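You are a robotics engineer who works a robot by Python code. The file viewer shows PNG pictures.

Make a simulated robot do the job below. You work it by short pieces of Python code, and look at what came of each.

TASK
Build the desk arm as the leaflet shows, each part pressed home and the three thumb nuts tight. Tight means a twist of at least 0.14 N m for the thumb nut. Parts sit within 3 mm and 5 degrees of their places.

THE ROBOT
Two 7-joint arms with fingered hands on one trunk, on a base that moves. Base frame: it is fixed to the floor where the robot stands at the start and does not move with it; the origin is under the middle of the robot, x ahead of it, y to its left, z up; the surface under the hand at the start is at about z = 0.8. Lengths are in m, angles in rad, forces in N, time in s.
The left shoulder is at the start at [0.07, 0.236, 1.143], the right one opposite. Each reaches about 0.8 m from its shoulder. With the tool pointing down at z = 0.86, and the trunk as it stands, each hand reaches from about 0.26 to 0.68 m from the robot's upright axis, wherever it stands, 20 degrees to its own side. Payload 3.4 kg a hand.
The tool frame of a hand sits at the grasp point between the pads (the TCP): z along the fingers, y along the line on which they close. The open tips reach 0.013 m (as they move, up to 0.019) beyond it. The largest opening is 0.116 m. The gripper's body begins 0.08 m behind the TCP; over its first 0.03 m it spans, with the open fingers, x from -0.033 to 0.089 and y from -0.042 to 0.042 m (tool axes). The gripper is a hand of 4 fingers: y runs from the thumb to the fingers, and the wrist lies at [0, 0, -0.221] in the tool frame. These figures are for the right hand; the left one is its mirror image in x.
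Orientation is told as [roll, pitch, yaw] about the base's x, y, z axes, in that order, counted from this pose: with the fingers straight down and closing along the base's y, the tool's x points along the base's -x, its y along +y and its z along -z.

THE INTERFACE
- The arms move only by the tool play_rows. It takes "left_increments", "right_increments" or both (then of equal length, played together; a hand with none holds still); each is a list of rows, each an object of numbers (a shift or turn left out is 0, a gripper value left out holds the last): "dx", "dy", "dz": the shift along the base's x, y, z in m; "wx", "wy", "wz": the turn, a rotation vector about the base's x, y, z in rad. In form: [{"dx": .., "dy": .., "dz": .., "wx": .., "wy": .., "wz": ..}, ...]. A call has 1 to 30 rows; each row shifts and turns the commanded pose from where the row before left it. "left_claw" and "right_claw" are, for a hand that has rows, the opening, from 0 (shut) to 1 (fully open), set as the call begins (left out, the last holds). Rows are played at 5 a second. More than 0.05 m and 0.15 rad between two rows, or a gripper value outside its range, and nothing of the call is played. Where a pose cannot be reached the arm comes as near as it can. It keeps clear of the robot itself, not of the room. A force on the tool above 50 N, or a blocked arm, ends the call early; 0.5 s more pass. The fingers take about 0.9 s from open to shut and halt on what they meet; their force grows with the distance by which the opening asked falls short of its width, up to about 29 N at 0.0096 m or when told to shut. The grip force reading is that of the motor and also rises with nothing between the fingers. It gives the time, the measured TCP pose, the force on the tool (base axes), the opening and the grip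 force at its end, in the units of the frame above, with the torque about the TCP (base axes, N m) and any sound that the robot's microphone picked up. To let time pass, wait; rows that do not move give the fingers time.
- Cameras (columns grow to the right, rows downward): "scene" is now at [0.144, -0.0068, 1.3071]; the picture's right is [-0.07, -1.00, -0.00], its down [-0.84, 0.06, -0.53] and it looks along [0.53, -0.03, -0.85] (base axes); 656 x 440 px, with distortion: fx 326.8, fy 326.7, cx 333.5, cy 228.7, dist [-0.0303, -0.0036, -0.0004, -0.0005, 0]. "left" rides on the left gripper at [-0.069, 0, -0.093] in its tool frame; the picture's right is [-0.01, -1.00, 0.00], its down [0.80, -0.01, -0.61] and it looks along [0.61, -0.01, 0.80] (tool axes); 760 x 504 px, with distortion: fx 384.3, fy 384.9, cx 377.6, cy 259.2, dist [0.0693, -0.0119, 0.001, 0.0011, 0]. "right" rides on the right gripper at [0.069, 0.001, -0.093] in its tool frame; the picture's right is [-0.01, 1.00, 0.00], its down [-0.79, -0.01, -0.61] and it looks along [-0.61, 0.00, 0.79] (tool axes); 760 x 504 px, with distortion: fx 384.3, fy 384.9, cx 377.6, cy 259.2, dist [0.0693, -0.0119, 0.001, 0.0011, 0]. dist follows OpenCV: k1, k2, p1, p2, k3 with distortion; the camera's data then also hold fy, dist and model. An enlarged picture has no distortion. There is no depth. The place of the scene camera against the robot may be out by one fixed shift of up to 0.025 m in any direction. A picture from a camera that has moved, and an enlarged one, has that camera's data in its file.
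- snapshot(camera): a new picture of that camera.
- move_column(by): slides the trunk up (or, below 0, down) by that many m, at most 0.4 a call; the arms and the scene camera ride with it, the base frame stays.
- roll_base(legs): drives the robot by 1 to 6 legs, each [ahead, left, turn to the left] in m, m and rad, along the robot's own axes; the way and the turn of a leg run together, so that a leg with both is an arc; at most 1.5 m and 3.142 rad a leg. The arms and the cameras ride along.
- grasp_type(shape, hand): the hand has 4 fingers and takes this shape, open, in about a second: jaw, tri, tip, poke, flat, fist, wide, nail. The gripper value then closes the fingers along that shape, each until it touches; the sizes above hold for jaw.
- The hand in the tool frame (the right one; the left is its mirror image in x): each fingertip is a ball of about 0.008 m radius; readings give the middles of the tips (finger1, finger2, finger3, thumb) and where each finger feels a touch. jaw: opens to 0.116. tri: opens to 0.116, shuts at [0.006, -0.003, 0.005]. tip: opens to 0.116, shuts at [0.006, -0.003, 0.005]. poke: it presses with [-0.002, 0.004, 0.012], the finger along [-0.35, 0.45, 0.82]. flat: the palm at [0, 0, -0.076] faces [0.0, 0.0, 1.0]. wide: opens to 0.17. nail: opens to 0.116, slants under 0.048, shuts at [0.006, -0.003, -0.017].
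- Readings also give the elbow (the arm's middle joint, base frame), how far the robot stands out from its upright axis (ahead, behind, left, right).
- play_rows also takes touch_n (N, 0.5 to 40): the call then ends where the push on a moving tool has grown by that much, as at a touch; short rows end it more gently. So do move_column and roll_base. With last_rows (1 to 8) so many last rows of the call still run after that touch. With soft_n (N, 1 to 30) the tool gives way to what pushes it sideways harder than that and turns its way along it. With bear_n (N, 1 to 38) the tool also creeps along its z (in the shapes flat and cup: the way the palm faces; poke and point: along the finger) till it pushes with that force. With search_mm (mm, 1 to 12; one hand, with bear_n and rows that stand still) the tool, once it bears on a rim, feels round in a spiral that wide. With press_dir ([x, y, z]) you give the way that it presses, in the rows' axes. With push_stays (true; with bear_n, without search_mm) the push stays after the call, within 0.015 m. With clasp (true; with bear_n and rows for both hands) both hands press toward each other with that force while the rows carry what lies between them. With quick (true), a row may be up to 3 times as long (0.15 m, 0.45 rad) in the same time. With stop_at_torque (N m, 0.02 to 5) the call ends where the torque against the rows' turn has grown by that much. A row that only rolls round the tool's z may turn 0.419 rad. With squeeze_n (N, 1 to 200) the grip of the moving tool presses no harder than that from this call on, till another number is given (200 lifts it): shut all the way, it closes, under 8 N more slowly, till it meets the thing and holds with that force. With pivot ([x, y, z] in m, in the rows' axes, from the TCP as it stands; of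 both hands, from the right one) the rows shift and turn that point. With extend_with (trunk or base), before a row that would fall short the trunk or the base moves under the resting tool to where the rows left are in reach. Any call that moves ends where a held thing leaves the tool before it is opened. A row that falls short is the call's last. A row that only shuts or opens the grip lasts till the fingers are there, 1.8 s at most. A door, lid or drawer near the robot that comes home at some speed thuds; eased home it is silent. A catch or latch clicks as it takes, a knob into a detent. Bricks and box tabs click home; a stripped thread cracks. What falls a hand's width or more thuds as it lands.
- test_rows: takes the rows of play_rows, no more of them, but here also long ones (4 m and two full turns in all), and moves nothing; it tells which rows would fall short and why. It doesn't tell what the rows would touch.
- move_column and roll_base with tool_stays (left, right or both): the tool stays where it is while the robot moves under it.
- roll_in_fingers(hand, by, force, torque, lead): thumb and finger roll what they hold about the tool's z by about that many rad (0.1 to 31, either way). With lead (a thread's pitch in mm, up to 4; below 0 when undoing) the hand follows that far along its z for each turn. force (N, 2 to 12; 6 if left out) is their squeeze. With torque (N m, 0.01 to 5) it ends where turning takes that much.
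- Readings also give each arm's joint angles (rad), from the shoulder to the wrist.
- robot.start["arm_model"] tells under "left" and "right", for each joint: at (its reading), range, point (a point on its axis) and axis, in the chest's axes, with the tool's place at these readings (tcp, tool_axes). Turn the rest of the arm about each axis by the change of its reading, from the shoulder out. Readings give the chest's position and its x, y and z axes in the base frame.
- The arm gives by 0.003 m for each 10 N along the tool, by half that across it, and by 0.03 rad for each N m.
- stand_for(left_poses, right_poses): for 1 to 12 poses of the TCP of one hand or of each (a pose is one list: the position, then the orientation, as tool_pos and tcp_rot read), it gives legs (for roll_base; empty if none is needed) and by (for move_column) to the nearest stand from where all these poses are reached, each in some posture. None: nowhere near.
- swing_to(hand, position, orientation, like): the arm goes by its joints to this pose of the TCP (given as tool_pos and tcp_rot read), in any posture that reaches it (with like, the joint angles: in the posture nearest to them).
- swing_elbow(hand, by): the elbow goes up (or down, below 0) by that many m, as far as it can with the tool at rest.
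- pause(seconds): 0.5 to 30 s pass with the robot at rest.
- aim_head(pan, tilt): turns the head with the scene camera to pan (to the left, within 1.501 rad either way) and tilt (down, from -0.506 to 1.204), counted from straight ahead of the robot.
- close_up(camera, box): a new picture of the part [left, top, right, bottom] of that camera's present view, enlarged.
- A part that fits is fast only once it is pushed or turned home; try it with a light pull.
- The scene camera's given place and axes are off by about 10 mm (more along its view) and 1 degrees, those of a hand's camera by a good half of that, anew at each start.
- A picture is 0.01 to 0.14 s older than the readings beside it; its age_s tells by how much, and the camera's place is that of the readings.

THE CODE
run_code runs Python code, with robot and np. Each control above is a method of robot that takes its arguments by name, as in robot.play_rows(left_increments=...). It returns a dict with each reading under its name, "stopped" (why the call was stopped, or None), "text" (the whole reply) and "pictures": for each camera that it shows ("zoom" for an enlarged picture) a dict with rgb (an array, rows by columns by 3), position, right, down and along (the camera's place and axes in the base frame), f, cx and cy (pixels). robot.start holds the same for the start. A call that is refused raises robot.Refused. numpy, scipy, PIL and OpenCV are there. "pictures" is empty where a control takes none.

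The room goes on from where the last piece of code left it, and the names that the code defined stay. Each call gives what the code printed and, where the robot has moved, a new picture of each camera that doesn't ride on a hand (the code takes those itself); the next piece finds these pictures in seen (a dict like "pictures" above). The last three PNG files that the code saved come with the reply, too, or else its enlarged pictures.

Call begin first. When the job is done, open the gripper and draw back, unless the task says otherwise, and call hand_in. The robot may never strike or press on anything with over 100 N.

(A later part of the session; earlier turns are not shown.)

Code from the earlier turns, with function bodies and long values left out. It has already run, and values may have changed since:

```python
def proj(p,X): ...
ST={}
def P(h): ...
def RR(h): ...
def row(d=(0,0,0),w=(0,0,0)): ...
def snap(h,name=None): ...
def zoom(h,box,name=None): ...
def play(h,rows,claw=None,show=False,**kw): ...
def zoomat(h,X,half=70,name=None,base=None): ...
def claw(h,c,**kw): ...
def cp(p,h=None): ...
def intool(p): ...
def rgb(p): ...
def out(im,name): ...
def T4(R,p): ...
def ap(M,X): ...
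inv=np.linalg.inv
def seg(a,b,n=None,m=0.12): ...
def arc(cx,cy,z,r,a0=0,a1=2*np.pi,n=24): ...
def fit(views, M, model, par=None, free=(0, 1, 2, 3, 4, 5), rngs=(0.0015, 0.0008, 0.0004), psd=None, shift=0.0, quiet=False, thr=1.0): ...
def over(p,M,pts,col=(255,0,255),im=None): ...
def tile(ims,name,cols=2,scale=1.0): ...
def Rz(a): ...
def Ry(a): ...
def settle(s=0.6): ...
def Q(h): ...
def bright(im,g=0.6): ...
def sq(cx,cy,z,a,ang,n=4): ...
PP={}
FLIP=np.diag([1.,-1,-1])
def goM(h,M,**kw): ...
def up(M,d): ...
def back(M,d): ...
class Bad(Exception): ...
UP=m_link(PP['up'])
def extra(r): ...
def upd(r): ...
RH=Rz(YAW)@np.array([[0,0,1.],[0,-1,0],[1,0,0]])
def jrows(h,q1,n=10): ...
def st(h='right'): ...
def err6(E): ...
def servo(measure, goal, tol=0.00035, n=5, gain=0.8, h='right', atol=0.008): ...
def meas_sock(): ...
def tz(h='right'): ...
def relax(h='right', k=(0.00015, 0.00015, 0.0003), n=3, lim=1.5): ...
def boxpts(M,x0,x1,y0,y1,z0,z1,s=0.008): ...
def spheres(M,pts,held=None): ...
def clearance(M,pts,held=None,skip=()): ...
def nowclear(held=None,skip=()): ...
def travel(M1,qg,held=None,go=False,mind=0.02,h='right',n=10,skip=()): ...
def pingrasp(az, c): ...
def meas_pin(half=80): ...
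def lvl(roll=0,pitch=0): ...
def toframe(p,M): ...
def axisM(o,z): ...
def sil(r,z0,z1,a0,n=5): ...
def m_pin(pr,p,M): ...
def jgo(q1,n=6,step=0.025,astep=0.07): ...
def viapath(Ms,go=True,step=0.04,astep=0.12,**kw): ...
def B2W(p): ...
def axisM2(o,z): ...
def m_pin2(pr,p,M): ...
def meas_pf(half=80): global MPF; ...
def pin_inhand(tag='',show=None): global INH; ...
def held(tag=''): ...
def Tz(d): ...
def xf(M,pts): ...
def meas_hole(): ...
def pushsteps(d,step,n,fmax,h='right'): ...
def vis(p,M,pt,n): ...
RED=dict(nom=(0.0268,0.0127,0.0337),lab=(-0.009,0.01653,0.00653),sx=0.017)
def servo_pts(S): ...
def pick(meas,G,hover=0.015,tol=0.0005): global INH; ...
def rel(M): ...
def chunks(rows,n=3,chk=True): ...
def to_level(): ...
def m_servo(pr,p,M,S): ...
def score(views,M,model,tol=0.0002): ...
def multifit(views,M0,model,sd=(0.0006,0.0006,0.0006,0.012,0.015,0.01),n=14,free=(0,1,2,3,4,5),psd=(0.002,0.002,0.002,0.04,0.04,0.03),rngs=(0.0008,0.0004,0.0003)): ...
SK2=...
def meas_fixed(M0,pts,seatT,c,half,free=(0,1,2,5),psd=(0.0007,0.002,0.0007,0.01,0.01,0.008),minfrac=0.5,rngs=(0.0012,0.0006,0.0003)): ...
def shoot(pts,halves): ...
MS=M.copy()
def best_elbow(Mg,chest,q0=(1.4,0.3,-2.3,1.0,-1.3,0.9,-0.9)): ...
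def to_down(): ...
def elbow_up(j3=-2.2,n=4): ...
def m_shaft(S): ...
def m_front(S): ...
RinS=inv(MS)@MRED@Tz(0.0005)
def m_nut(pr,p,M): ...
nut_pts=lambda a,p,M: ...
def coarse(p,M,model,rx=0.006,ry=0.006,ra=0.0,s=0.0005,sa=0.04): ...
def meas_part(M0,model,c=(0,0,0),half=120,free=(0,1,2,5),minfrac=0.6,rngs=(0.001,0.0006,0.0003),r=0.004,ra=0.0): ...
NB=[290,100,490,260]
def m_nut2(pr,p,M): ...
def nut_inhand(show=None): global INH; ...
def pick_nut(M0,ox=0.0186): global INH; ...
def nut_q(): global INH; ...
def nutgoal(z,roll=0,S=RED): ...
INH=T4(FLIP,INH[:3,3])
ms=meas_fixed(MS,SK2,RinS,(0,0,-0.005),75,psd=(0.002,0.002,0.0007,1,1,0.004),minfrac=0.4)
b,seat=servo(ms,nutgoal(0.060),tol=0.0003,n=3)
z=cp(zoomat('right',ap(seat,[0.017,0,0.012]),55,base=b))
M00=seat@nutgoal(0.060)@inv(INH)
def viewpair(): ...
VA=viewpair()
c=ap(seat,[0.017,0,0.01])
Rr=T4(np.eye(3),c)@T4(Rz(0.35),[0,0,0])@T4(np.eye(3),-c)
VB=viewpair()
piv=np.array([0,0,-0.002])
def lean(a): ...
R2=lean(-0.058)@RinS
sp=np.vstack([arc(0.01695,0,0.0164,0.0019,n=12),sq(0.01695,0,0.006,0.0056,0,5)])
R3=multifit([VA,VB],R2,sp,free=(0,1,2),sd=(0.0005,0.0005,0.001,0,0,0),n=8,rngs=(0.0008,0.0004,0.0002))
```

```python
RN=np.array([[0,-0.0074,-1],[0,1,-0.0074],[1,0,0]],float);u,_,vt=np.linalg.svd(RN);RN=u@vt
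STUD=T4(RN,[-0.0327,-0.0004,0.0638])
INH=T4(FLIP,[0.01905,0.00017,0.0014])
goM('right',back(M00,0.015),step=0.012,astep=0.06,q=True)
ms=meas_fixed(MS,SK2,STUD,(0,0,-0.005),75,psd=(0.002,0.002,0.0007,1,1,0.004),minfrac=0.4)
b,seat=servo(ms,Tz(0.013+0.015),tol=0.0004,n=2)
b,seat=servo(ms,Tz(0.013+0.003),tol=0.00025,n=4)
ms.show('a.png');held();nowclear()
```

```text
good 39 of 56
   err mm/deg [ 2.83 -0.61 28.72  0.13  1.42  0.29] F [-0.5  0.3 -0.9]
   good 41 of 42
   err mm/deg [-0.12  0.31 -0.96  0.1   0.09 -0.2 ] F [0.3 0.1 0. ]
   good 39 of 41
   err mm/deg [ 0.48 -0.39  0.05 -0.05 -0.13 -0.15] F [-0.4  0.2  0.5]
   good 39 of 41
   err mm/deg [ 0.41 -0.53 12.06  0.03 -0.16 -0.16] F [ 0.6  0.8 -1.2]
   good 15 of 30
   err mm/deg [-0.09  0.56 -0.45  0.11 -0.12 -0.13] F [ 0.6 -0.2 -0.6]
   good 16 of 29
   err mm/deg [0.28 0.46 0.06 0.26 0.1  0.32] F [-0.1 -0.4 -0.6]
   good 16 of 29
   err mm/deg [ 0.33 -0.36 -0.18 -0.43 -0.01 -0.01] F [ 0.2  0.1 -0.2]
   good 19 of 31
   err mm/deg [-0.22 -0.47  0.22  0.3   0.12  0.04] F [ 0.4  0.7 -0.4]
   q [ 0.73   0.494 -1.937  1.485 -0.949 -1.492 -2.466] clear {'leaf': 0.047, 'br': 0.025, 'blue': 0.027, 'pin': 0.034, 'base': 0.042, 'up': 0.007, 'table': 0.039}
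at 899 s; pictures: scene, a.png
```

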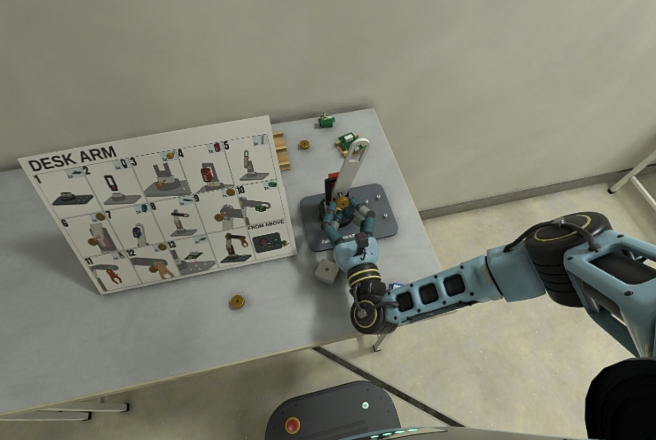

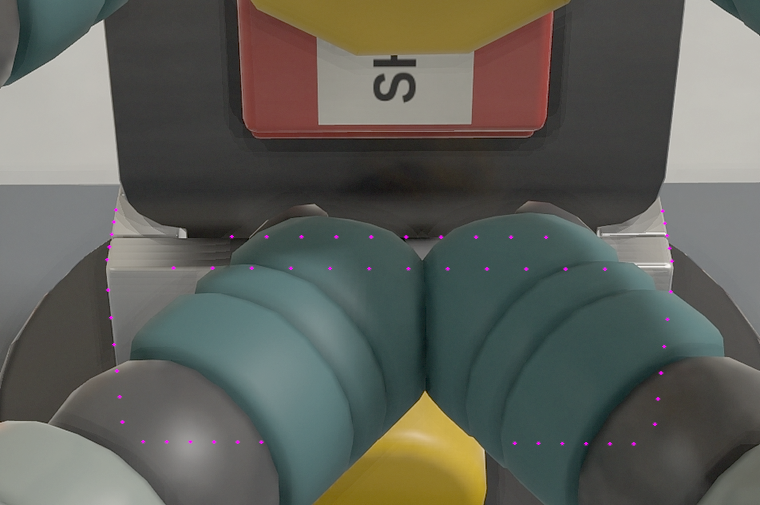

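```python
AX=-seat[:3,2];SEAT6=seat.copy()
def depth(): return ((T4(RR('right'),P('right'))@INH)[:3,3]-SEAT6[:3,3])@AX*1000+13
play('right',[row(seat[:3,1]*0.0002+seat[:3,0]*0.0002)])
for k in range(11):
    play('right',[row(AX*0.001)]);r=settle(0.6);f=np.array(ST['right_mean force'])
    print(k,'depth %.1f'%depth(),'f %.1f'%(-f@AX),f,ST['right_moment'],extra(r));
    if k>2: p=nut_q()
    if -f@AX>2.2: break
b=snap('right');out(bright(rgb(b)),'b.png');out(bright(over(p,INH,m_nut2(0,p,INH))),'a.png')
```

```text
0 depth -1.4 f 0.1 [-0.05 -0.17 -0.29] [0.01, -0.01, 0.0] 
1 depth -1.5 f -0.1 [ 0.07 -0.14 -0.54] [-0.03, 0.03, 0.0] 
2 depth -1.9 f -0.1 [ 0.05  0.36 -0.08] [0.05, -0.01, 0.02] 
3 depth 1.3 f -0.1 [0.12 0.   0.03] [-0.01, -0.02, -0.02] 
  t 903.6 nut [19.54  0.27  1.4   0.48 -2.5  -0.35] f1 [19.7 20.   3.5] th [ 18.4 -20.4   3.9] gf 2.9 [[0.0208, 0.0139, 0.0043], None, None, [0.0202, -0.0136, 0.0046]]
4 depth 2.7 f 0.1 [-0.13 -0.11 -0.12] [0.02, 0.01, 0.0] 
  t 904.7 nut [19.55  0.27  1.4   0.8  -2.51 -0.44] f1 [19.7 20.   3.5] th [ 18.4 -20.4   3.9] gf 2.9 [[0.0203, 0.0139, 0.0043], None, None, [0.0196, -0.0127, 0.0039]]
5 depth 3.9 f 0.2 [-0.24  0.    0.12] [-0.01, 0.0, 0.02] 
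  t 905.5 nut [19.55  0.26  1.4   1.03 -2.52 -0.55] f1 [19.7 20.   3.5] th [ 18.4 -20.4   3.9] gf 3.0 [[0.0201, 0.0143, 0.0041], None, None, [0.0201, -0.0127, 0.0038]]
6 depth 4.5 f 0.2 [-0.18  0.32  0.02] [0.02, 0.02, -0.04] 
  t 906.6 nut [19.56  0.28  1.4   1.   -2.92 -0.52] f1 [19.7 20.   3.5] th [ 18.4 -20.4   3.9] gf 2.9 [[0.0201, 0.0139, 0.0032], None, None, [0.0197, -0.0134, 0.0038]]
7 depth 4.6 f 0.2 [-0.25  0.05 -0.33] [0.05, -0.03, -0.01] 
  t 907.8 nut [19.53  0.26  1.4   1.1  -2.45 -0.7 ] f1 [19.7 20.   3.5] th [ 18.4 -20.4   3.9] gf 2.7 [[0.02, 0.0138, 0.0043], None, None, [0.0198, -0.0125, 0.0041]]
8 depth 6.3 f -0.4 [ 0.38 -0.19 -0.27] [0.02, 0.02, 0.0] 
  t 909.0 nut [19.4   0.24  1.39  0.47 -0.44 -0.53] f1 [19.7 20.   3.5] th [ 18.4 -20.4   3.9] gf 2.7 [[0.0198, 0.0141, 0.0042], None, None, [0.0194, -0.0129, 0.0042]]
9 depth 6.6 f -0.1 [ 0.09 -0.25 -0.89] [0.03, 0.02, -0.01] 
  t 909.9 nut [19.39  0.23  1.39  0.56 -0.9  -0.57] f1 [19.7 20.   3.5] th [ 18.4 -20.4   3.9] gf 3.3 [[0.0201, 0.0138, 0.0041], None, None, [0.0185, -0.0129, 0.004]]
10 depth 8.5 f -0.2 [ 0.17 -0.08 -0.22] [0.01, 0.05, 0.0] 
  t 911.1 nut [19.47  0.29  1.4   0.32 -1.63 -0.69] f1 [19.7 20.   3.5] th [ 18.4 -20.4   3.9] gf 3.0 [[0.0193, 0.0147, 0.0041], None, None, [0.0196, -0.0128, 0.0045]]
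at 911 s; pictures: scene, b.png, a.png
```

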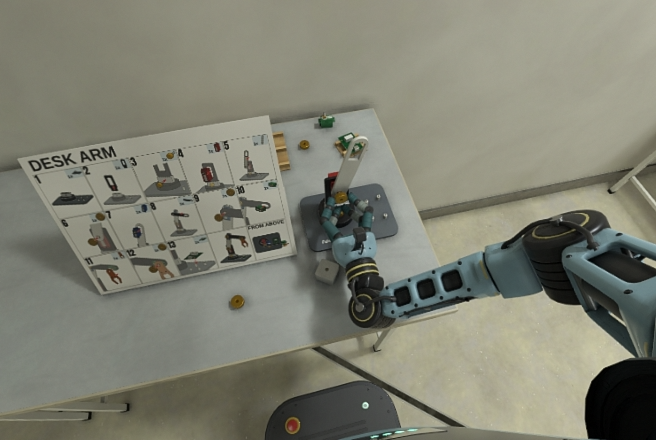

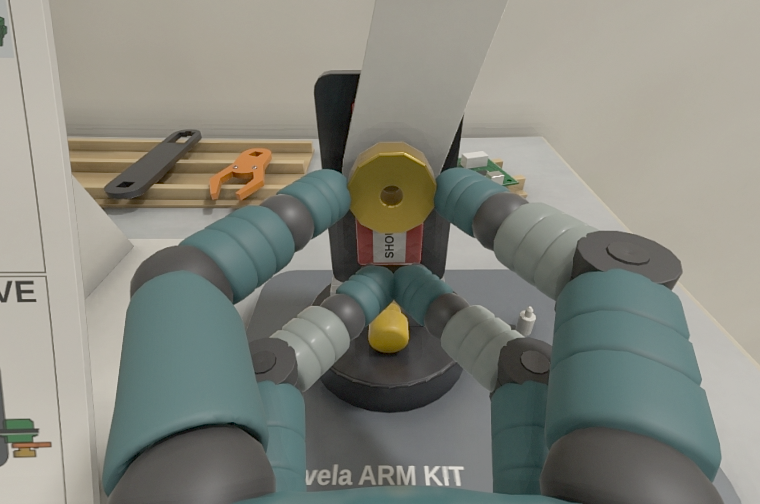

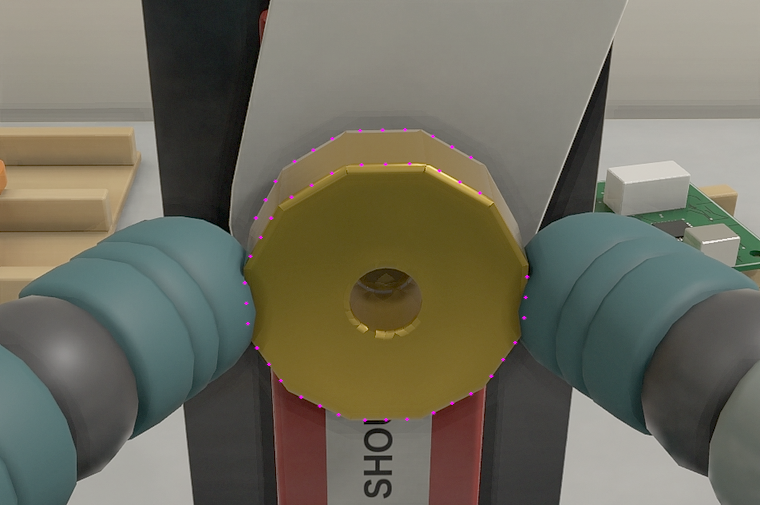

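```python
for k in range(8):
    play('right',[row(AX*0.0008)]);r=settle(0.7);f=np.array(ST['right_mean force'])
    print(k,'depth %.1f'%depth(),'f %.1f'%(-f@AX),f,ST['right_moment'],extra(r));p=nut_q()
    if -f@AX>1.8: break
b=cp(snap('right'));z=cp(zoomat('right',ap(MS@RinS,[-0.005,0,0]),110,base=b))
S=ms.last
out(bright(over(z,S@RinS,m_front(RED),(0,255,0),over(z,S@R3,m_front(RED)))),'a.png')
r=robot.snapshot(camera='scene');ps=r['pictures']['scene'];u=proj(ps,ap(S,[-0.02,0,0.06]));zz=zoom('scene',[u[0]-45,u[1]-30,u[0]+45,u[1]+30]);out(bright(rgb(zz)),'b.png')
```

```text
0 depth 8.7 f 0.4 [-0.35 -0.13  0.83] [-0.01, 0.01, 0.01] 
  t 912.1 nut [19.85  0.25  1.41  0.36 -1.84 -0.66] f1 [19.7 20.   3.5] th [ 18.4 -20.4   3.9] gf 2.9 [[0.0195, 0.0134, 0.0042], None, None, [0.0193, -0.0133, 0.0028]]
1 depth 9.8 f 0.4 [-0.39 -0.14  1.01] [0.0, 0.0, 0.0] 
  t 913.3 nut [20.2   0.23  1.42  0.33 -2.47 -0.42] f1 [19.7 20.   3.5] th [ 18.4 -20.4   3.9] gf 3.8 [[0.021, 0.0146, 0.0041], None, None, [0.0203, -0.0124, 0.0038]]
2 depth 10.0 f 1.6 [-1.54 -0.6   0.25] [0.01, -0.01, -0.03] 
  t 914.4 nut [20.04  0.34  1.41  0.61 -2.89 -0.26] f1 [19.7 20.   3.5] th [ 19.5 -18.6   4.4] gf 3.1 [[0.0205, 0.0142, 0.0037], None, None, [0.0193, -0.0126, 0.0036]]
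3 depth 10.0 f 1.5 [-1.43 -1.09 -0.61] [0.02, -0.01, -0.03] 
  t 915.4 nut [20.01  0.36  1.41  0.63 -2.94 -0.13] f1 [19.7 20.   3.5] th [ 19.5 -18.6   4.4] gf 3.2 [[0.0204, 0.0137, 0.0039], None, None, [0.0203, -0.0135, 0.0042]]
4 depth 11.9 f 2.2 [-2.23 -0.31 -0.59] [0.04, -0.04, -0.01] 
  t 916.5 nut [19.87  0.23  1.4   1.28 -4.15 -0.51] f1 [19.7 20.   3.5] th [ 19.5 -18.6   4.4] gf 2.9 [[0.0213, 0.0135, 0.004], None, None, [0.0219, -0.0124, 0.0037]]
at 917 s; pictures: scene, a.png, b.png
```

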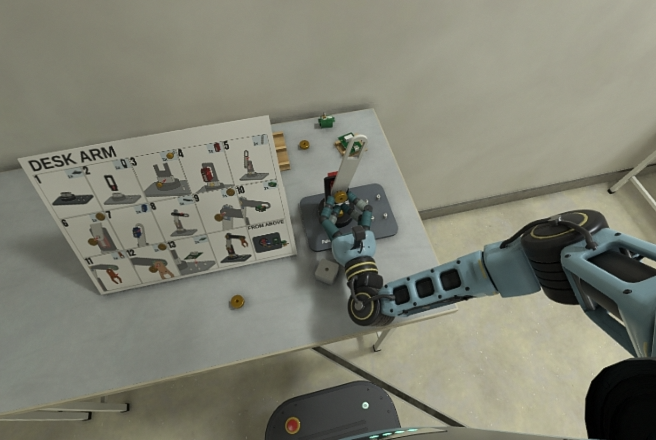

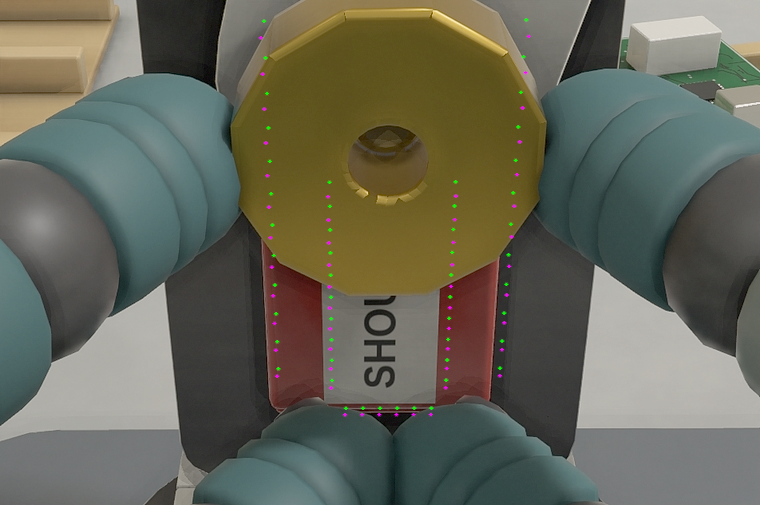

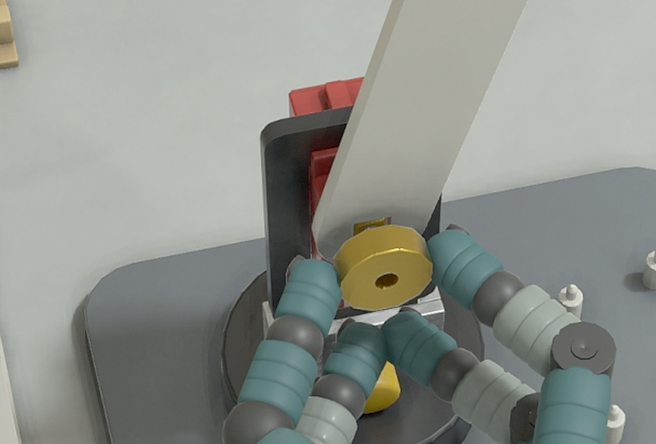

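```python
PV=np.array([0.0195,0.0002,0.006])
def ft(h='right',s=0.6):
    r=settle(s);R=RR(h);f=R.T@np.array(ST[h+'_mean force']);m=R.T@np.array(ST[h+'_moment']);mp=m-np.cross(PV,f)
    e=extra(r);print('   roll %.0f'%rollnow(),'depth %.1f'%depth(),'f_tool',f.round(1),'Mz %.3f'%mp[2],'gf',ST[h+'_grip_force'],'J7',Q(h)[6],e);return f,mp
def rollnow():
    R=RH.T@RR('right');return (np.degrees(np.arctan2(R[1,0],R[0,0]))+40)%360-40
def turn(a,adv=0,step=0.1,**kw):
    n=int(np.ceil(abs(a)/step));R=RR('right')
    return play('right',[row(AX*adv/n,AX*a/n)]*n,pivot=[float(v) for v in R@PV],**kw)
ft()
for k in range(3):
    turn(np.radians(45),0.00015,stop_at_torque=0.12);ft();p=nut_q();nowclear()
out(bright(rgb(snap('right'))),'a.png')
```

```text
roll -0 depth 11.8 f_tool [-1.4  0.9 -1.9] Mz -0.039 gf 2.9 J7 -2.457 
   roll 45 depth 12.5 f_tool [ 0.3  0.2 -0.2] Mz -0.043 gf 3.1 J7 -1.744 
  t 919.8 nut [19.19 -0.41  1.34  1.97 -4.93  3.3 ] f1 [19.5 19.6  4. ] th [ 19.5 -18.6   4.4] gf 3.1 [[0.018, 0.0121, 0.0035], None, None, [0.019, -0.0127, 0.0042]]
   q [ 0.667  0.471 -1.803  1.452 -0.998 -1.414 -1.744] clear {'leaf': 0.039, 'br': 0.011, 'blue': 0.032, 'pin': 0.034, 'base': 0.024, 'up': -0.007, 'table': 0.042}
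   roll 90 depth 12.1 f_tool [0.3 0.8 0.1] Mz -0.004 gf 3.2 J7 -1.037 
  t 922.5 nut [19.2   0.28  1.36  1.99 -3.84  3.18] f1 [19.5 19.6  4. ] th [ 19.5 -18.6   4.4] gf 3.2 [[0.0176, 0.0112, 0.0035], None, None, [0.0198, -0.0132, 0.0041]]
   q [ 0.604  0.492 -1.691  1.506 -1.054 -1.377 -1.037] clear {'leaf': 0.048, 'br': 0.01, 'blue': 0.045, 'pin': 0.046, 'base': 0.034, 'up': -0.006, 'table': 0.055}
   roll 135 depth 12.3 f_tool [-1.5 -1.4 -0.6] Mz -0.044 gf 2.4 J7 -0.311 
  t 925.3 nut [18.33 -0.22  1.29  2.28 -3.72  0.76] f1 [19.5 19.6  4. ] th [ 18.2 -20.    4.7] gf 2.4 [[0.0172, 0.0124, 0.0035], None, None, [0.019, -0.0123, 0.004]]
   q [ 0.538  0.536 -1.58   1.573 -1.1   -1.325 -0.311] clear {'leaf': 0.038, 'br': 0.011, 'blue': 0.05, 'pin': 0.061, 'base': 0.047, 'up': -0.005, 'table': 0.057}
at 925 s; pictures: scene, a.png
```

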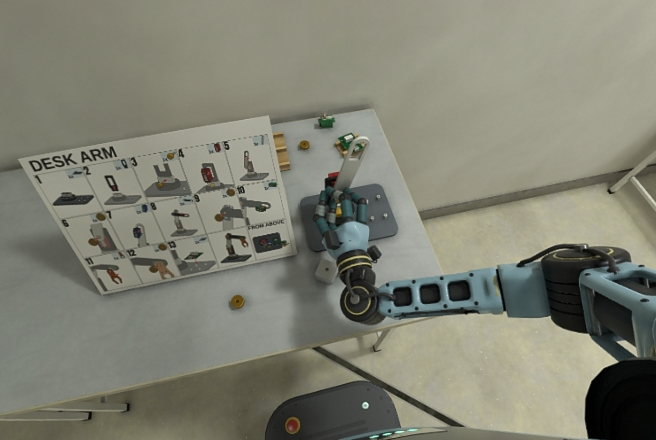

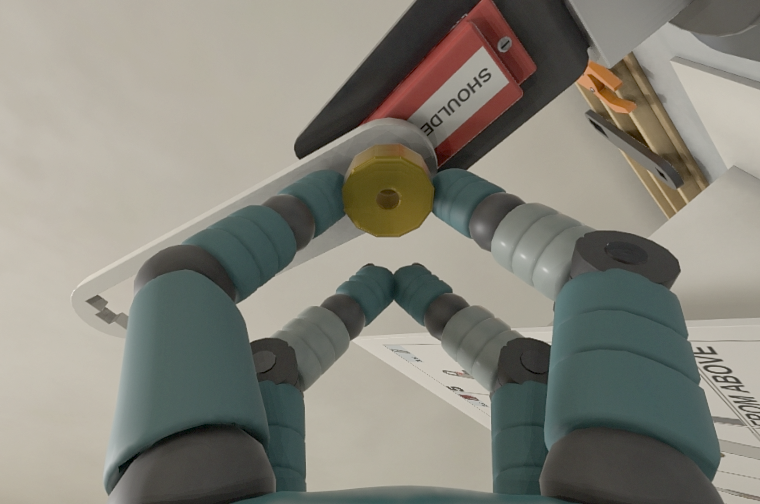

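```python
for k in range(5):
    r=turn(np.radians(30),0.0002,stop_at_torque=0.12);f,m=ft();p=nut_q();nowclear()
    if r['stopped'] or np.abs(f).max()>4: break
out(bright(rgb(snap('right'))),'a.png')
```

```text
roll 165 depth 12.0 f_tool [-1.2 -0.3 -0.6] Mz -0.038 gf 2.8 J7 0.192 
  t 927.7 nut [18.57 -0.06  1.31  1.1  -1.45 -1.09] f1 [19.5 19.6  4. ] th [ 17.7 -19.9   4.6] gf 2.8 [[0.017, 0.0129, 0.0042], None, None, [0.0185, -0.0121, 0.0044]]
   q [ 0.501  0.574 -1.525  1.618 -1.124 -1.297  0.192] clear {'leaf': 0.048, 'br': 0.012, 'blue': 0.05, 'pin': 0.038, 'base': 0.068, 'up': -0.005, 'table': 0.043}
   roll 195 depth 10.7 f_tool [-1.4 -0.1 -0.9] Mz -0.057 gf 3.1 J7 0.7 
  t 930.2 nut [18.56  0.46  1.32  1.34 -1.19 -1.11] f1 [19.5 19.6  4. ] th [ 19.3 -18.6   3.3] gf 3.1 [[0.0179, 0.0131, 0.0042], None, None, [0.0202, -0.0123, 0.0045]]
   q [ 0.438  0.599 -1.445  1.635 -1.162 -1.246  0.7  ] clear {'leaf': 0.056, 'br': 0.012, 'blue': 0.046, 'pin': 0.021, 'base': 0.068, 'up': -0.005, 'table': 0.043}
   roll 225 depth 11.1 f_tool [-0.6  0.3 -0.4] Mz -0.039 gf 2.9 J7 1.244 
  t 932.6 nut [18.72  0.55  1.32  1.17 -1.62 -1.15] f1 [19.1 19.6  4.1] th [ 18.8 -18.4   3.9] gf 2.9 [[0.0183, 0.0128, 0.0048], None, None, [0.0201, -0.0117, 0.0039]]
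   q [ 0.394  0.614 -1.396  1.627 -1.196 -1.204  1.244] clear {'leaf': 0.069, 'br': 0.012, 'blue': 0.039, 'pin': 0.032, 'base': 0.048, 'up': -0.005, 'table': 0.058}
   roll 255 depth 11.7 f_tool [-0.  -1.4  0.3] Mz 0.008 gf 3.1 J7 1.792 
  t 935.0 nut [18.83  0.2   1.32  2.15 -2.46 -1.17] f1 [19.1 19.6  4.1] th [ 18.8 -19.1   3.7] gf 3.1 [[0.0172, 0.0129, 0.0043], None, None, [0.0208, -0.0115, 0.0045]]
   q [ 0.361  0.613 -1.36   1.6   -1.234 -1.173  1.792] clear {'leaf': 0.079, 'br': 0.01, 'blue': 0.029, 'pin': 0.056, 'base': 0.036, 'up': -0.006, 'table': 0.057}
   roll 285 depth 12.1 f_tool [-0.8 -1.2  0.3] Mz -0.066 gf 2.8 J7 2.332 
  t 937.3 nut [18.34 -0.11  1.29  1.96 -4.05 -2.48] f1 [19.1 19.6  4.1] th [ 18.8 -19.1   3.7] gf 2.8 [[0.0172, 0.0134, 0.004], None, None, [0.0194, -0.0125, 0.0047]]
   q [ 0.312  0.585 -1.302  1.555 -1.285 -1.134  2.332] clear {'leaf': 0.073, 'br': 0.01, 'blue': 0.021, 'pin': 0.055, 'base': 0.028, 'up': -0.007, 'table': 0.047}
at 937 s; pictures: scene, a.png
```

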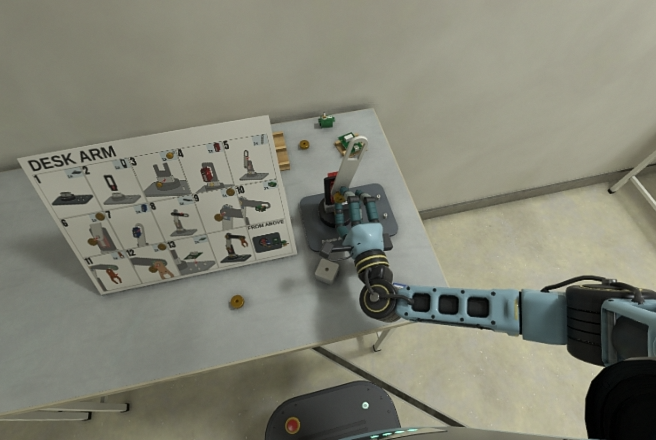

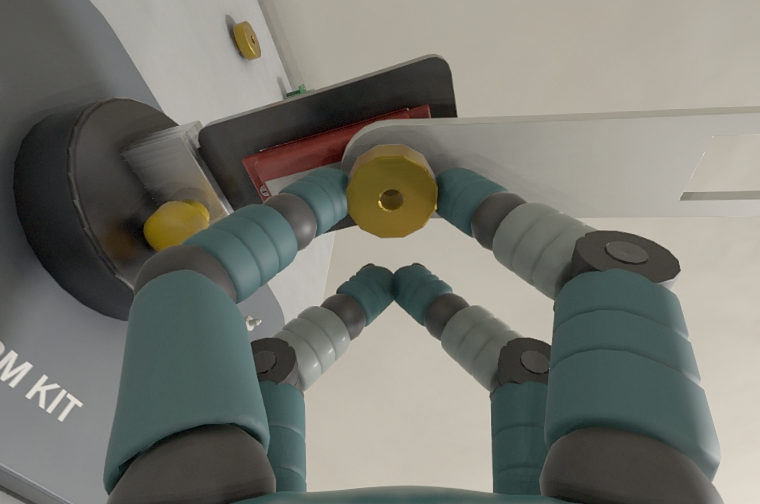

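```python
z0=zoom('right',[280,90,500,236]);n=0
for k in range(7):
    play('right',[row(-AX*0.001)]);f,m=ft();n+=1
    if f[2]>1.3: break
z1=zoom('right',[280,90,500,236]);nut_q()
tile([bright(rgb(z0)),bright(rgb(z1))],'a.png',2)
```

```text
roll 285 depth 11.1 f_tool [-0.5 -0.8  0.3] Mz -0.015 gf 3.0 J7 2.334 
   roll 285 depth 9.7 f_tool [-0.7 -1.2  0.9] Mz 0.061 gf 3.0 J7 2.332 
   roll 285 depth 10.0 f_tool [-0.4 -0.5  0.4] Mz -0.004 gf 3.1 J7 2.335 
   roll 285 depth 8.8 f_tool [-0.7 -1.1  1.1] Mz -0.018 gf 3.3 J7 2.332 
   roll 285 depth 8.4 f_tool [-1.  -1.2  2. ] Mz -0.036 gf 2.8 J7 2.332 
  t 943.1 nut [18.21 -0.92  1.25 -0.05 -3.41 -1.96] f1 [19.2 19.1  4.1] th [ 19.  -19.4   3.6] gf 2.8 [[0.0173, 0.0121, 0.0055], None, None, [0.0198, -0.0138, 0.0043]]
at 943 s; pictures: scene, a.png
```

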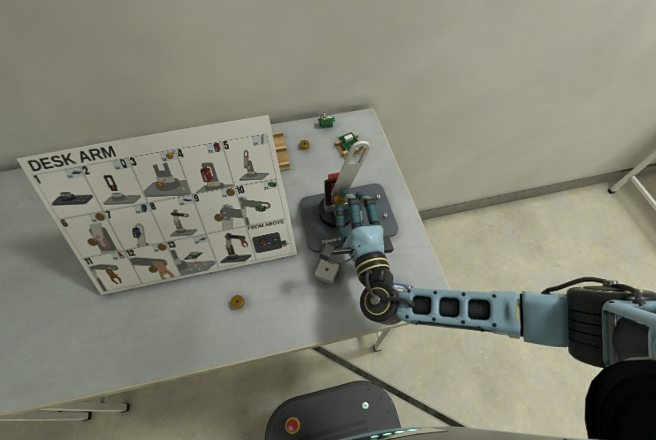

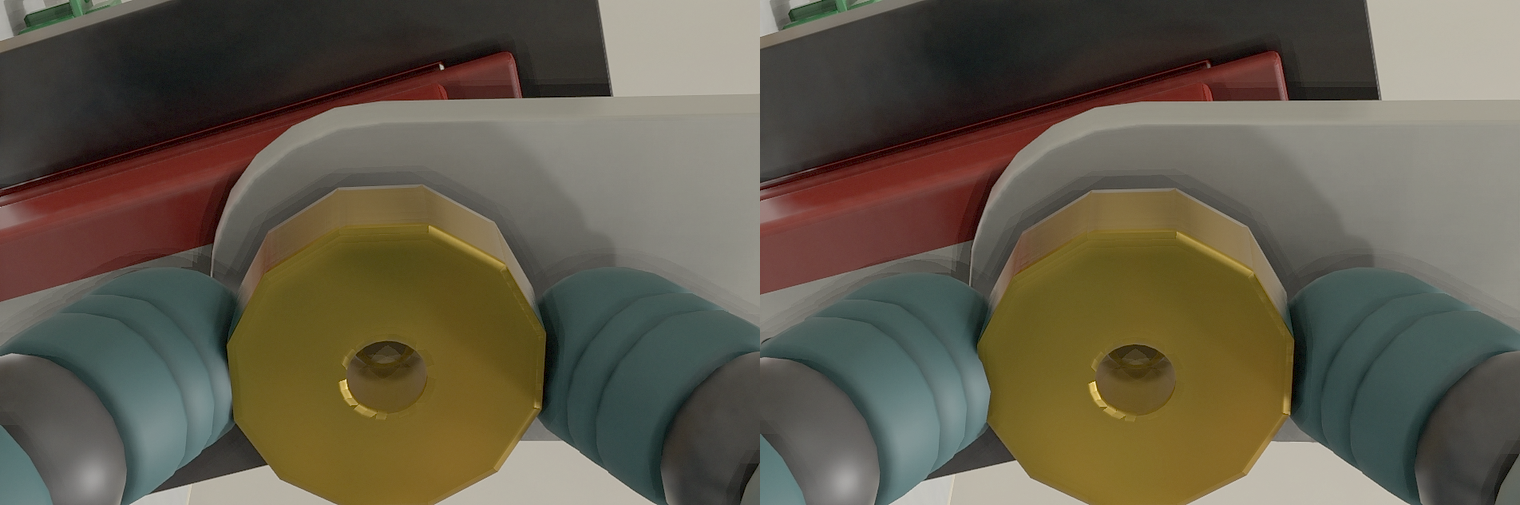

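```python
HOLD=False
claw('right',0.36);ft()
play('right',[row(-AX*0.002+np.array([0,0,-0.0007]))])
turn(np.radians(-150),step=0.14,touch_n=None) if False else turn(np.radians(-150),step=0.14);nowclear()
turn(np.radians(-150),step=0.14);ft();nowclear()
play('right',[row(AX*0.002)]);ft()
INH=T4(FLIP,[0.019,0,0.0025]);nut_inhand('a.png')
```

```text
roll 285 depth 6.1 f_tool [-0.   0.3  0.2] Mz -0.007 gf 0.0 J7 2.334 
   q [ 0.511  0.546 -1.569  1.59  -1.122 -1.328 -0.316] clear {'leaf': 0.042, 'br': 0.019, 'blue': 0.042, 'pin': 0.056, 'base': 0.049, 'up': 0.001, 'table': 0.055}
   roll -15 depth 5.6 f_tool [-0.1 -0.2 -0.1] Mz -0.018 gf 0.0 J7 -2.704 
   q [ 0.766  0.492 -1.967  1.478 -0.922 -1.489 -2.704] clear {'leaf': 0.048, 'br': 0.016, 'blue': 0.021, 'pin': 0.035, 'base': 0.035, 'up': -0.0, 'table': 0.04}
   roll -15 depth 7.3 f_tool [-0.1  0.1  0. ] Mz -0.004 gf 0.1 J7 -2.7 
   score 49.3 [ 1.68 -0.46  3.6  -0.87 -0.86  0.67]
   score 49.3 [ 1.68 -0.46  3.61 -0.78 -0.82  0.58]
   score 49.3 [ 1.64 -0.44  3.5  -0.78 -0.73  0.46]
   nut in tool [ 0.0187 -0.0001 -0.0011] euler [-0.0153  0.0149 -0.0319]
at 956 s; pictures: scene, a.png
```

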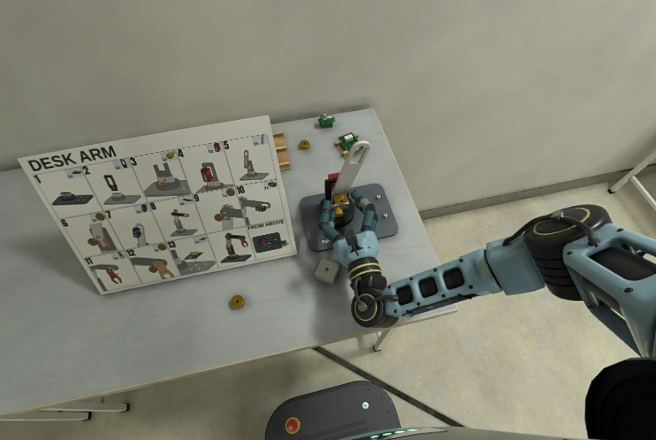

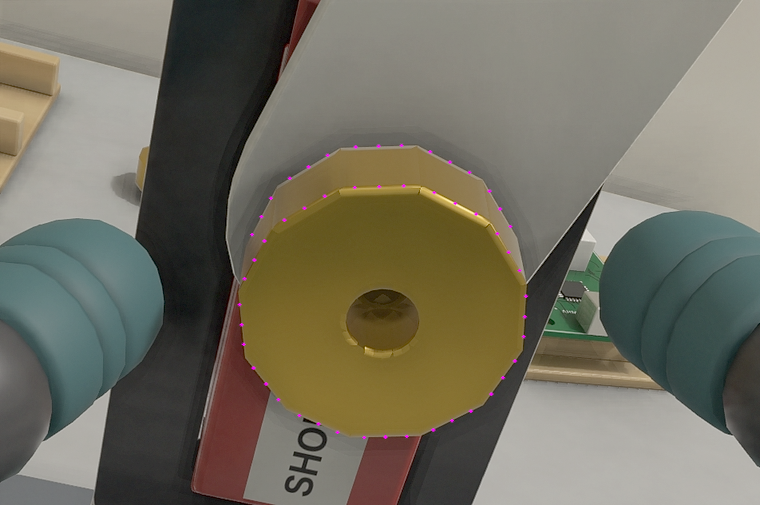

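```python
def nut_meas(show=None):
    p=intool(zoom('right',NB));M0=T4(FLIP,[0.019,0,0.0015])
    M1=coarse(p,M0,m_nut2,0.004,0.003,0.26,sa=0.02)
    M,_=fit([p],M1,m_nut2,free=(0,1,2,5),psd=[0.003,0.003,0.004,1,1,0.05],rngs=(0.0006,0.0004,0.0002),quiet=True)
    e=err6(M@T4(FLIP,[0,0,0]));print('   nut',e,'score %.0f'%score([p],M,m_nut2))
    if show: out(bright(over(p,M,m_nut2(0,p,M))),show)
    return M,e
play('right',[row(-AX*0.0025)]);settle();M,e=nut_meas()
PV=np.array([0.019,0.0,0.006]);INH=T4(FLIP,[0.019,0,0.0014])
claw('right',0.0,squeeze_n=4);ft();nut_meas()
for k in range(3):
    r=turn(np.radians(100),0.0006,stop_at_torque=0.12);f,m=ft();nut_meas('a.png')
    if r['stopped'] or np.abs(f).max()>4: break
nowclear()
```

```text
nut [19.41 -0.39  1.48  0.    0.   -1.15] score 47
   roll -15 depth 4.9 f_tool [ 0.1 -0.4 -0.2] Mz 0.009 gf 3.0 J7 -2.702 
   nut [19.53  0.28  1.48  0.    0.   -1.27] score 42
   roll 85 depth 4.6 f_tool [-0.2 -0.1  0.8] Mz -0.017 gf 2.9 J7 -1.11 
   nut [20.77 -0.06  2.41  0.    0.    9.53] score 33
   roll 185 depth 4.6 f_tool [-1.9  0.1 -1. ] Mz -0.034 gf 3.3 J7 0.539 
   nut [19.48  0.23  2.28  0.    0.    4.99] score 31
   roll 285 depth 4.4 f_tool [-0.4  0.3  0.5] Mz -0.029 gf 3.3 J7 2.342 
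   nut [19.37  0.4   3.03  0.    0.    3.2 ] score 33
   q [ 0.307  0.592 -1.321  1.562 -1.292 -1.154  2.342] clear {'leaf': 0.076, 'br': 0.019, 'blue': 0.023, 'pin': 0.049, 'base': 0.033, 'up': 0.001, 'table': 0.045}
at 974 s; pictures: scene, a.png
```

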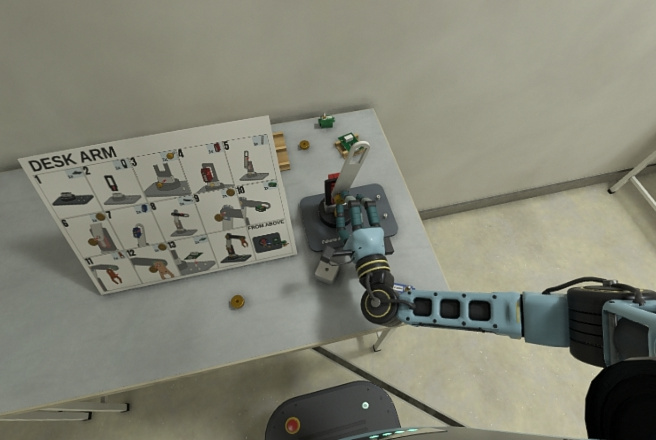

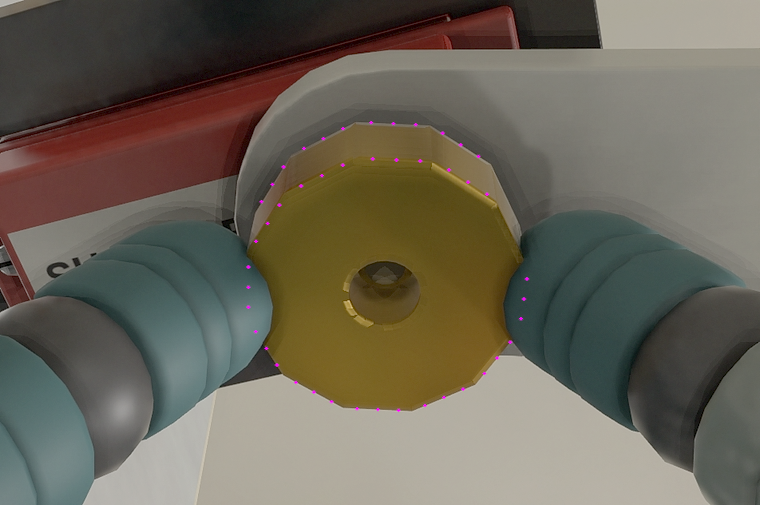

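```python
print(PP['up'],UP.shape)
def linkend(pr,L=0.05):
    a,b,Lw,r0,r1,e,s,ang=pr;r=r0+(r1-r0)*L/e
    return np.vstack([seg((0,g*r0,0),(L,g*r,0),14) for g in(1,-1)]+[arc(0,0,-0.0003,r0-0.0002,np.pi/2,1.5*np.pi,16)])
def gap(key='up',linkang=-0.2607,show='a.png',zn=None):
    p=intool(zoom('right',[250,70,530,256]));Mn,e=nut_meas()
    pts=linkend(PP[key]);ang=np.radians(rollnow())+linkang
    cam=p['position']
    # keep only edges that border the front face against the background
    best=[]
    for g in np.arange(-0.001,0.008,0.00025):
        for da in np.arange(-0.06,0.061,0.015):
            Ml=T4(FLIP@Rz(ang+da),Mn[:3,3]+[0,0,0.013+g]);X=ap(Ml,pts[:,:3]);u=proj(p,X);un=proj(p,Mn[:3,3]+[0,0,0.004])
            keep=np.linalg.norm(u-un,axis=1)>0.0148*p['f']/0.105
            best.append((score([p],Ml,pts[keep]),g,da,Ml,keep))
    best.sort(key=lambda t:-t[0]);print([(round(b[0],1),round(b[1]*1000,2),round(b[2],3)) for b in best[:5]])
    s,g,da,Ml,keep=best[0];out(bright(over(p,Mn,m_nut2(0,p,Mn),(0,255,0),over(p,Ml,pts[keep]))),show)
claw('right',0.36);settle();gap()
```

```text
[0.0203 0.0104 0.1149 0.0158 0.0171 0.1294 0.0054 0.0261] (110, 6)
   nut [19.34  0.37  3.03  0.    0.    3.17] score 40
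[(np.float64(19.4), np.float64(2.5), np.float64(0.0)), (np.float64(19.2), np.float64(3.0), np.float64(-0.015)), (np.float64(18.9), np.float64(3.25), np.float64(-0.015)), (np.float64(18.2), np.float64(2.25), np.float64(0.0)), (np.float64(18.1), np.float64(2.75), np.float64(-0.015))]
at 976 s; pictures: scene, a.png
```

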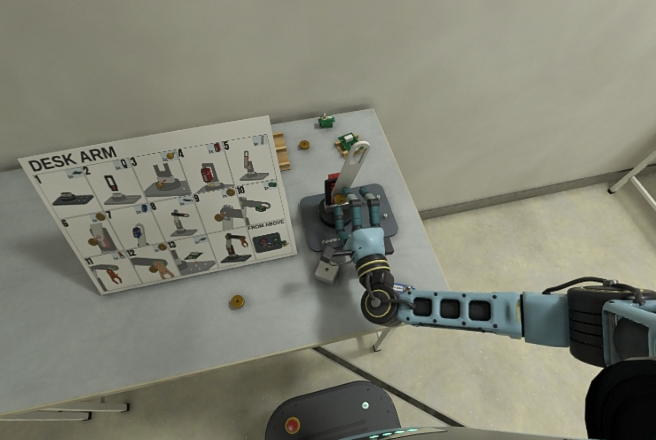

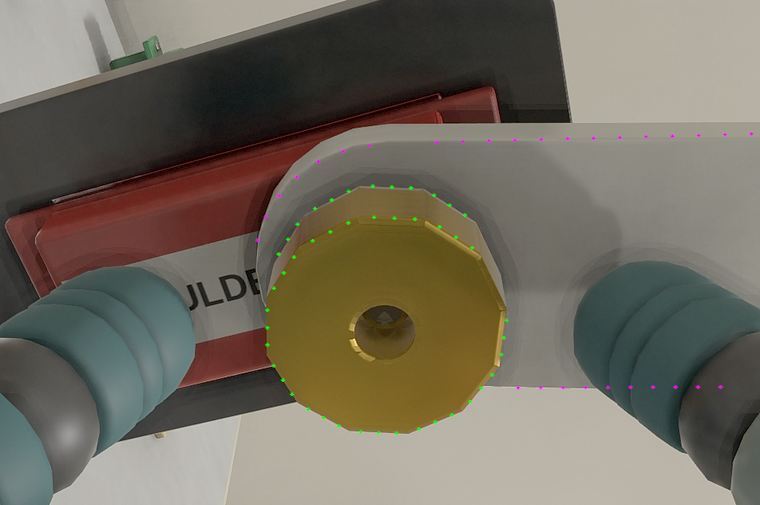

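```python
def regrip(r0=-15,zt=2.2,sq=4):
    claw('right',0.36);play('right',[row(-AX*0.002)])
    a=np.radians(r0-rollnow())
    for k in range(2): turn(a/2,step=0.14)
    for i in range(3):
        settle(0.5);M,e=nut_meas();d=np.array([e[0]-19.0,e[1],e[2]-zt])/1000;da=-np.radians((e[5]+15)%30-15)*-1
        if np.abs(d).max()<0.0005 and abs(da)<0.05: break
        if np.abs(d).max()>0.006: raise Bad('nut off')
        play('right',[row(RR('right')@d*0.9)])
        if abs(da)>=0.05: turn(da)
    claw('right',0.0,squeeze_n=sq);ft();held()
def stroke(rmax=285,adv=0.0004,lim=0.1,part=100):
    while rollnow()<rmax-8:
        play('right',[row(AX*adv)])
        r=turn(np.radians(min(part,rmax-rollnow())),stop_at_torque=lim+0.03);f,m=ft();M,e=nut_meas('b.png')
        if r['stopped'] or np.abs(f).max()>4 or m[2]<-lim: return False
    return True
regrip();ok=stroke();print(ok)
if ok: claw('right',0.36);settle();gap()
```

```text
nut [19.14  0.41  4.01  0.    0.    3.16] score 43
   nut [18.63  0.18  2.74  0.    0.   -0.  ] score 42
   nut [19.16  0.15  2.07  0.    0.    0.03] score 41
   roll -12 depth 5.1 f_tool [ 0.2  0.6 -0. ] Mz -0.020 gf 3.4 J7 -2.663 
   roll 88 depth 5.6 f_tool [ 0.9 -0.6 -0.4] Mz -0.028 gf 3.7 J7 -1.07 
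   nut [18.38 -0.76  2.25  0.    0.    3.28] score 34
   roll 188 depth 4.7 f_tool [ 1.  -0.3  0.8] Mz -0.017 gf 2.7 J7 0.586 
   nut [18.87 -0.89  2.56  0.    0.    1.52] score 33
   roll 285 depth 5.4 f_tool [ 0.6  1.6 -0.6] Mz -0.032 gf 2.5 J7 2.342 
   nut [18.54  0.19  2.24  0.    0.    1.08] score 34
True
   nut [19.87 -0.17  1.73  0.    0.    0.52] score 38
[(np.float64(20.2), np.float64(2.0), np.float64(0.0)), (np.float64(19.8), np.float64(1.75), np.float64(0.0)), (np.float64(18.7), np.float64(2.5), np.float64(-0.015)), (np.float64(18.4), np.float64(2.75), np.float64(-0.015)), (np.float64(17.6), np.float64(1.5), np.float64(0.0))]
at 1008 s; pictures: scene, b.png, a.png
```

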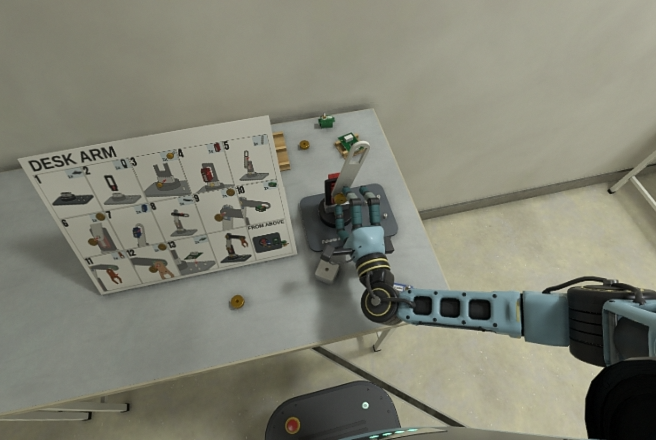

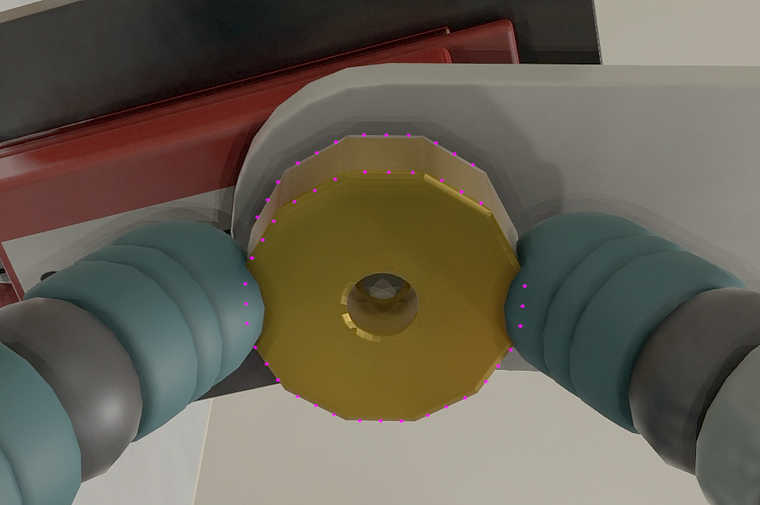

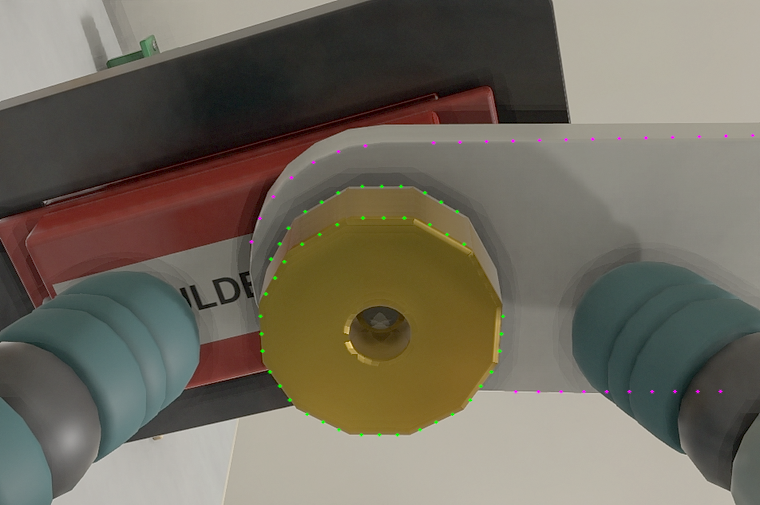

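```python
for k in range(2):
    regrip();ok=stroke(adv=0.0003,part=75);print(ok)
    if not ok: break
    claw('right',0.36);settle();gap()
nowclear()
```

```text
nut [18.33  0.36  4.31  0.    0.    0.26] score 43
   nut [19.43  0.03  2.04  0.    0.    0.19] score 43
   roll -15 depth 6.7 f_tool [-0.4  0.3  0.2] Mz -0.006 gf 0.2 J7 -2.712 
Traceback (most recent call last):
  File "code161", line 3, in <module>
    regrip();ok=stroke(adv=0.0003,part=75);print(ok)
    ~~~~~~^^
  File "code160", line 12, in regrip
    claw('right',0.0,squeeze_n=sq);ft();held()
                                        ~~~~^^
  File "code89", line 4, in held
    if not t or sum(x is not None for x in t)<2: raise Bad('lost '+tag)
                                                 ^^^^^^^^^^^^^^^^^^^^^^
Bad: lost
at 1021 s; pictures: scene, 1637_zoom.png, 1640_zoom.png
```

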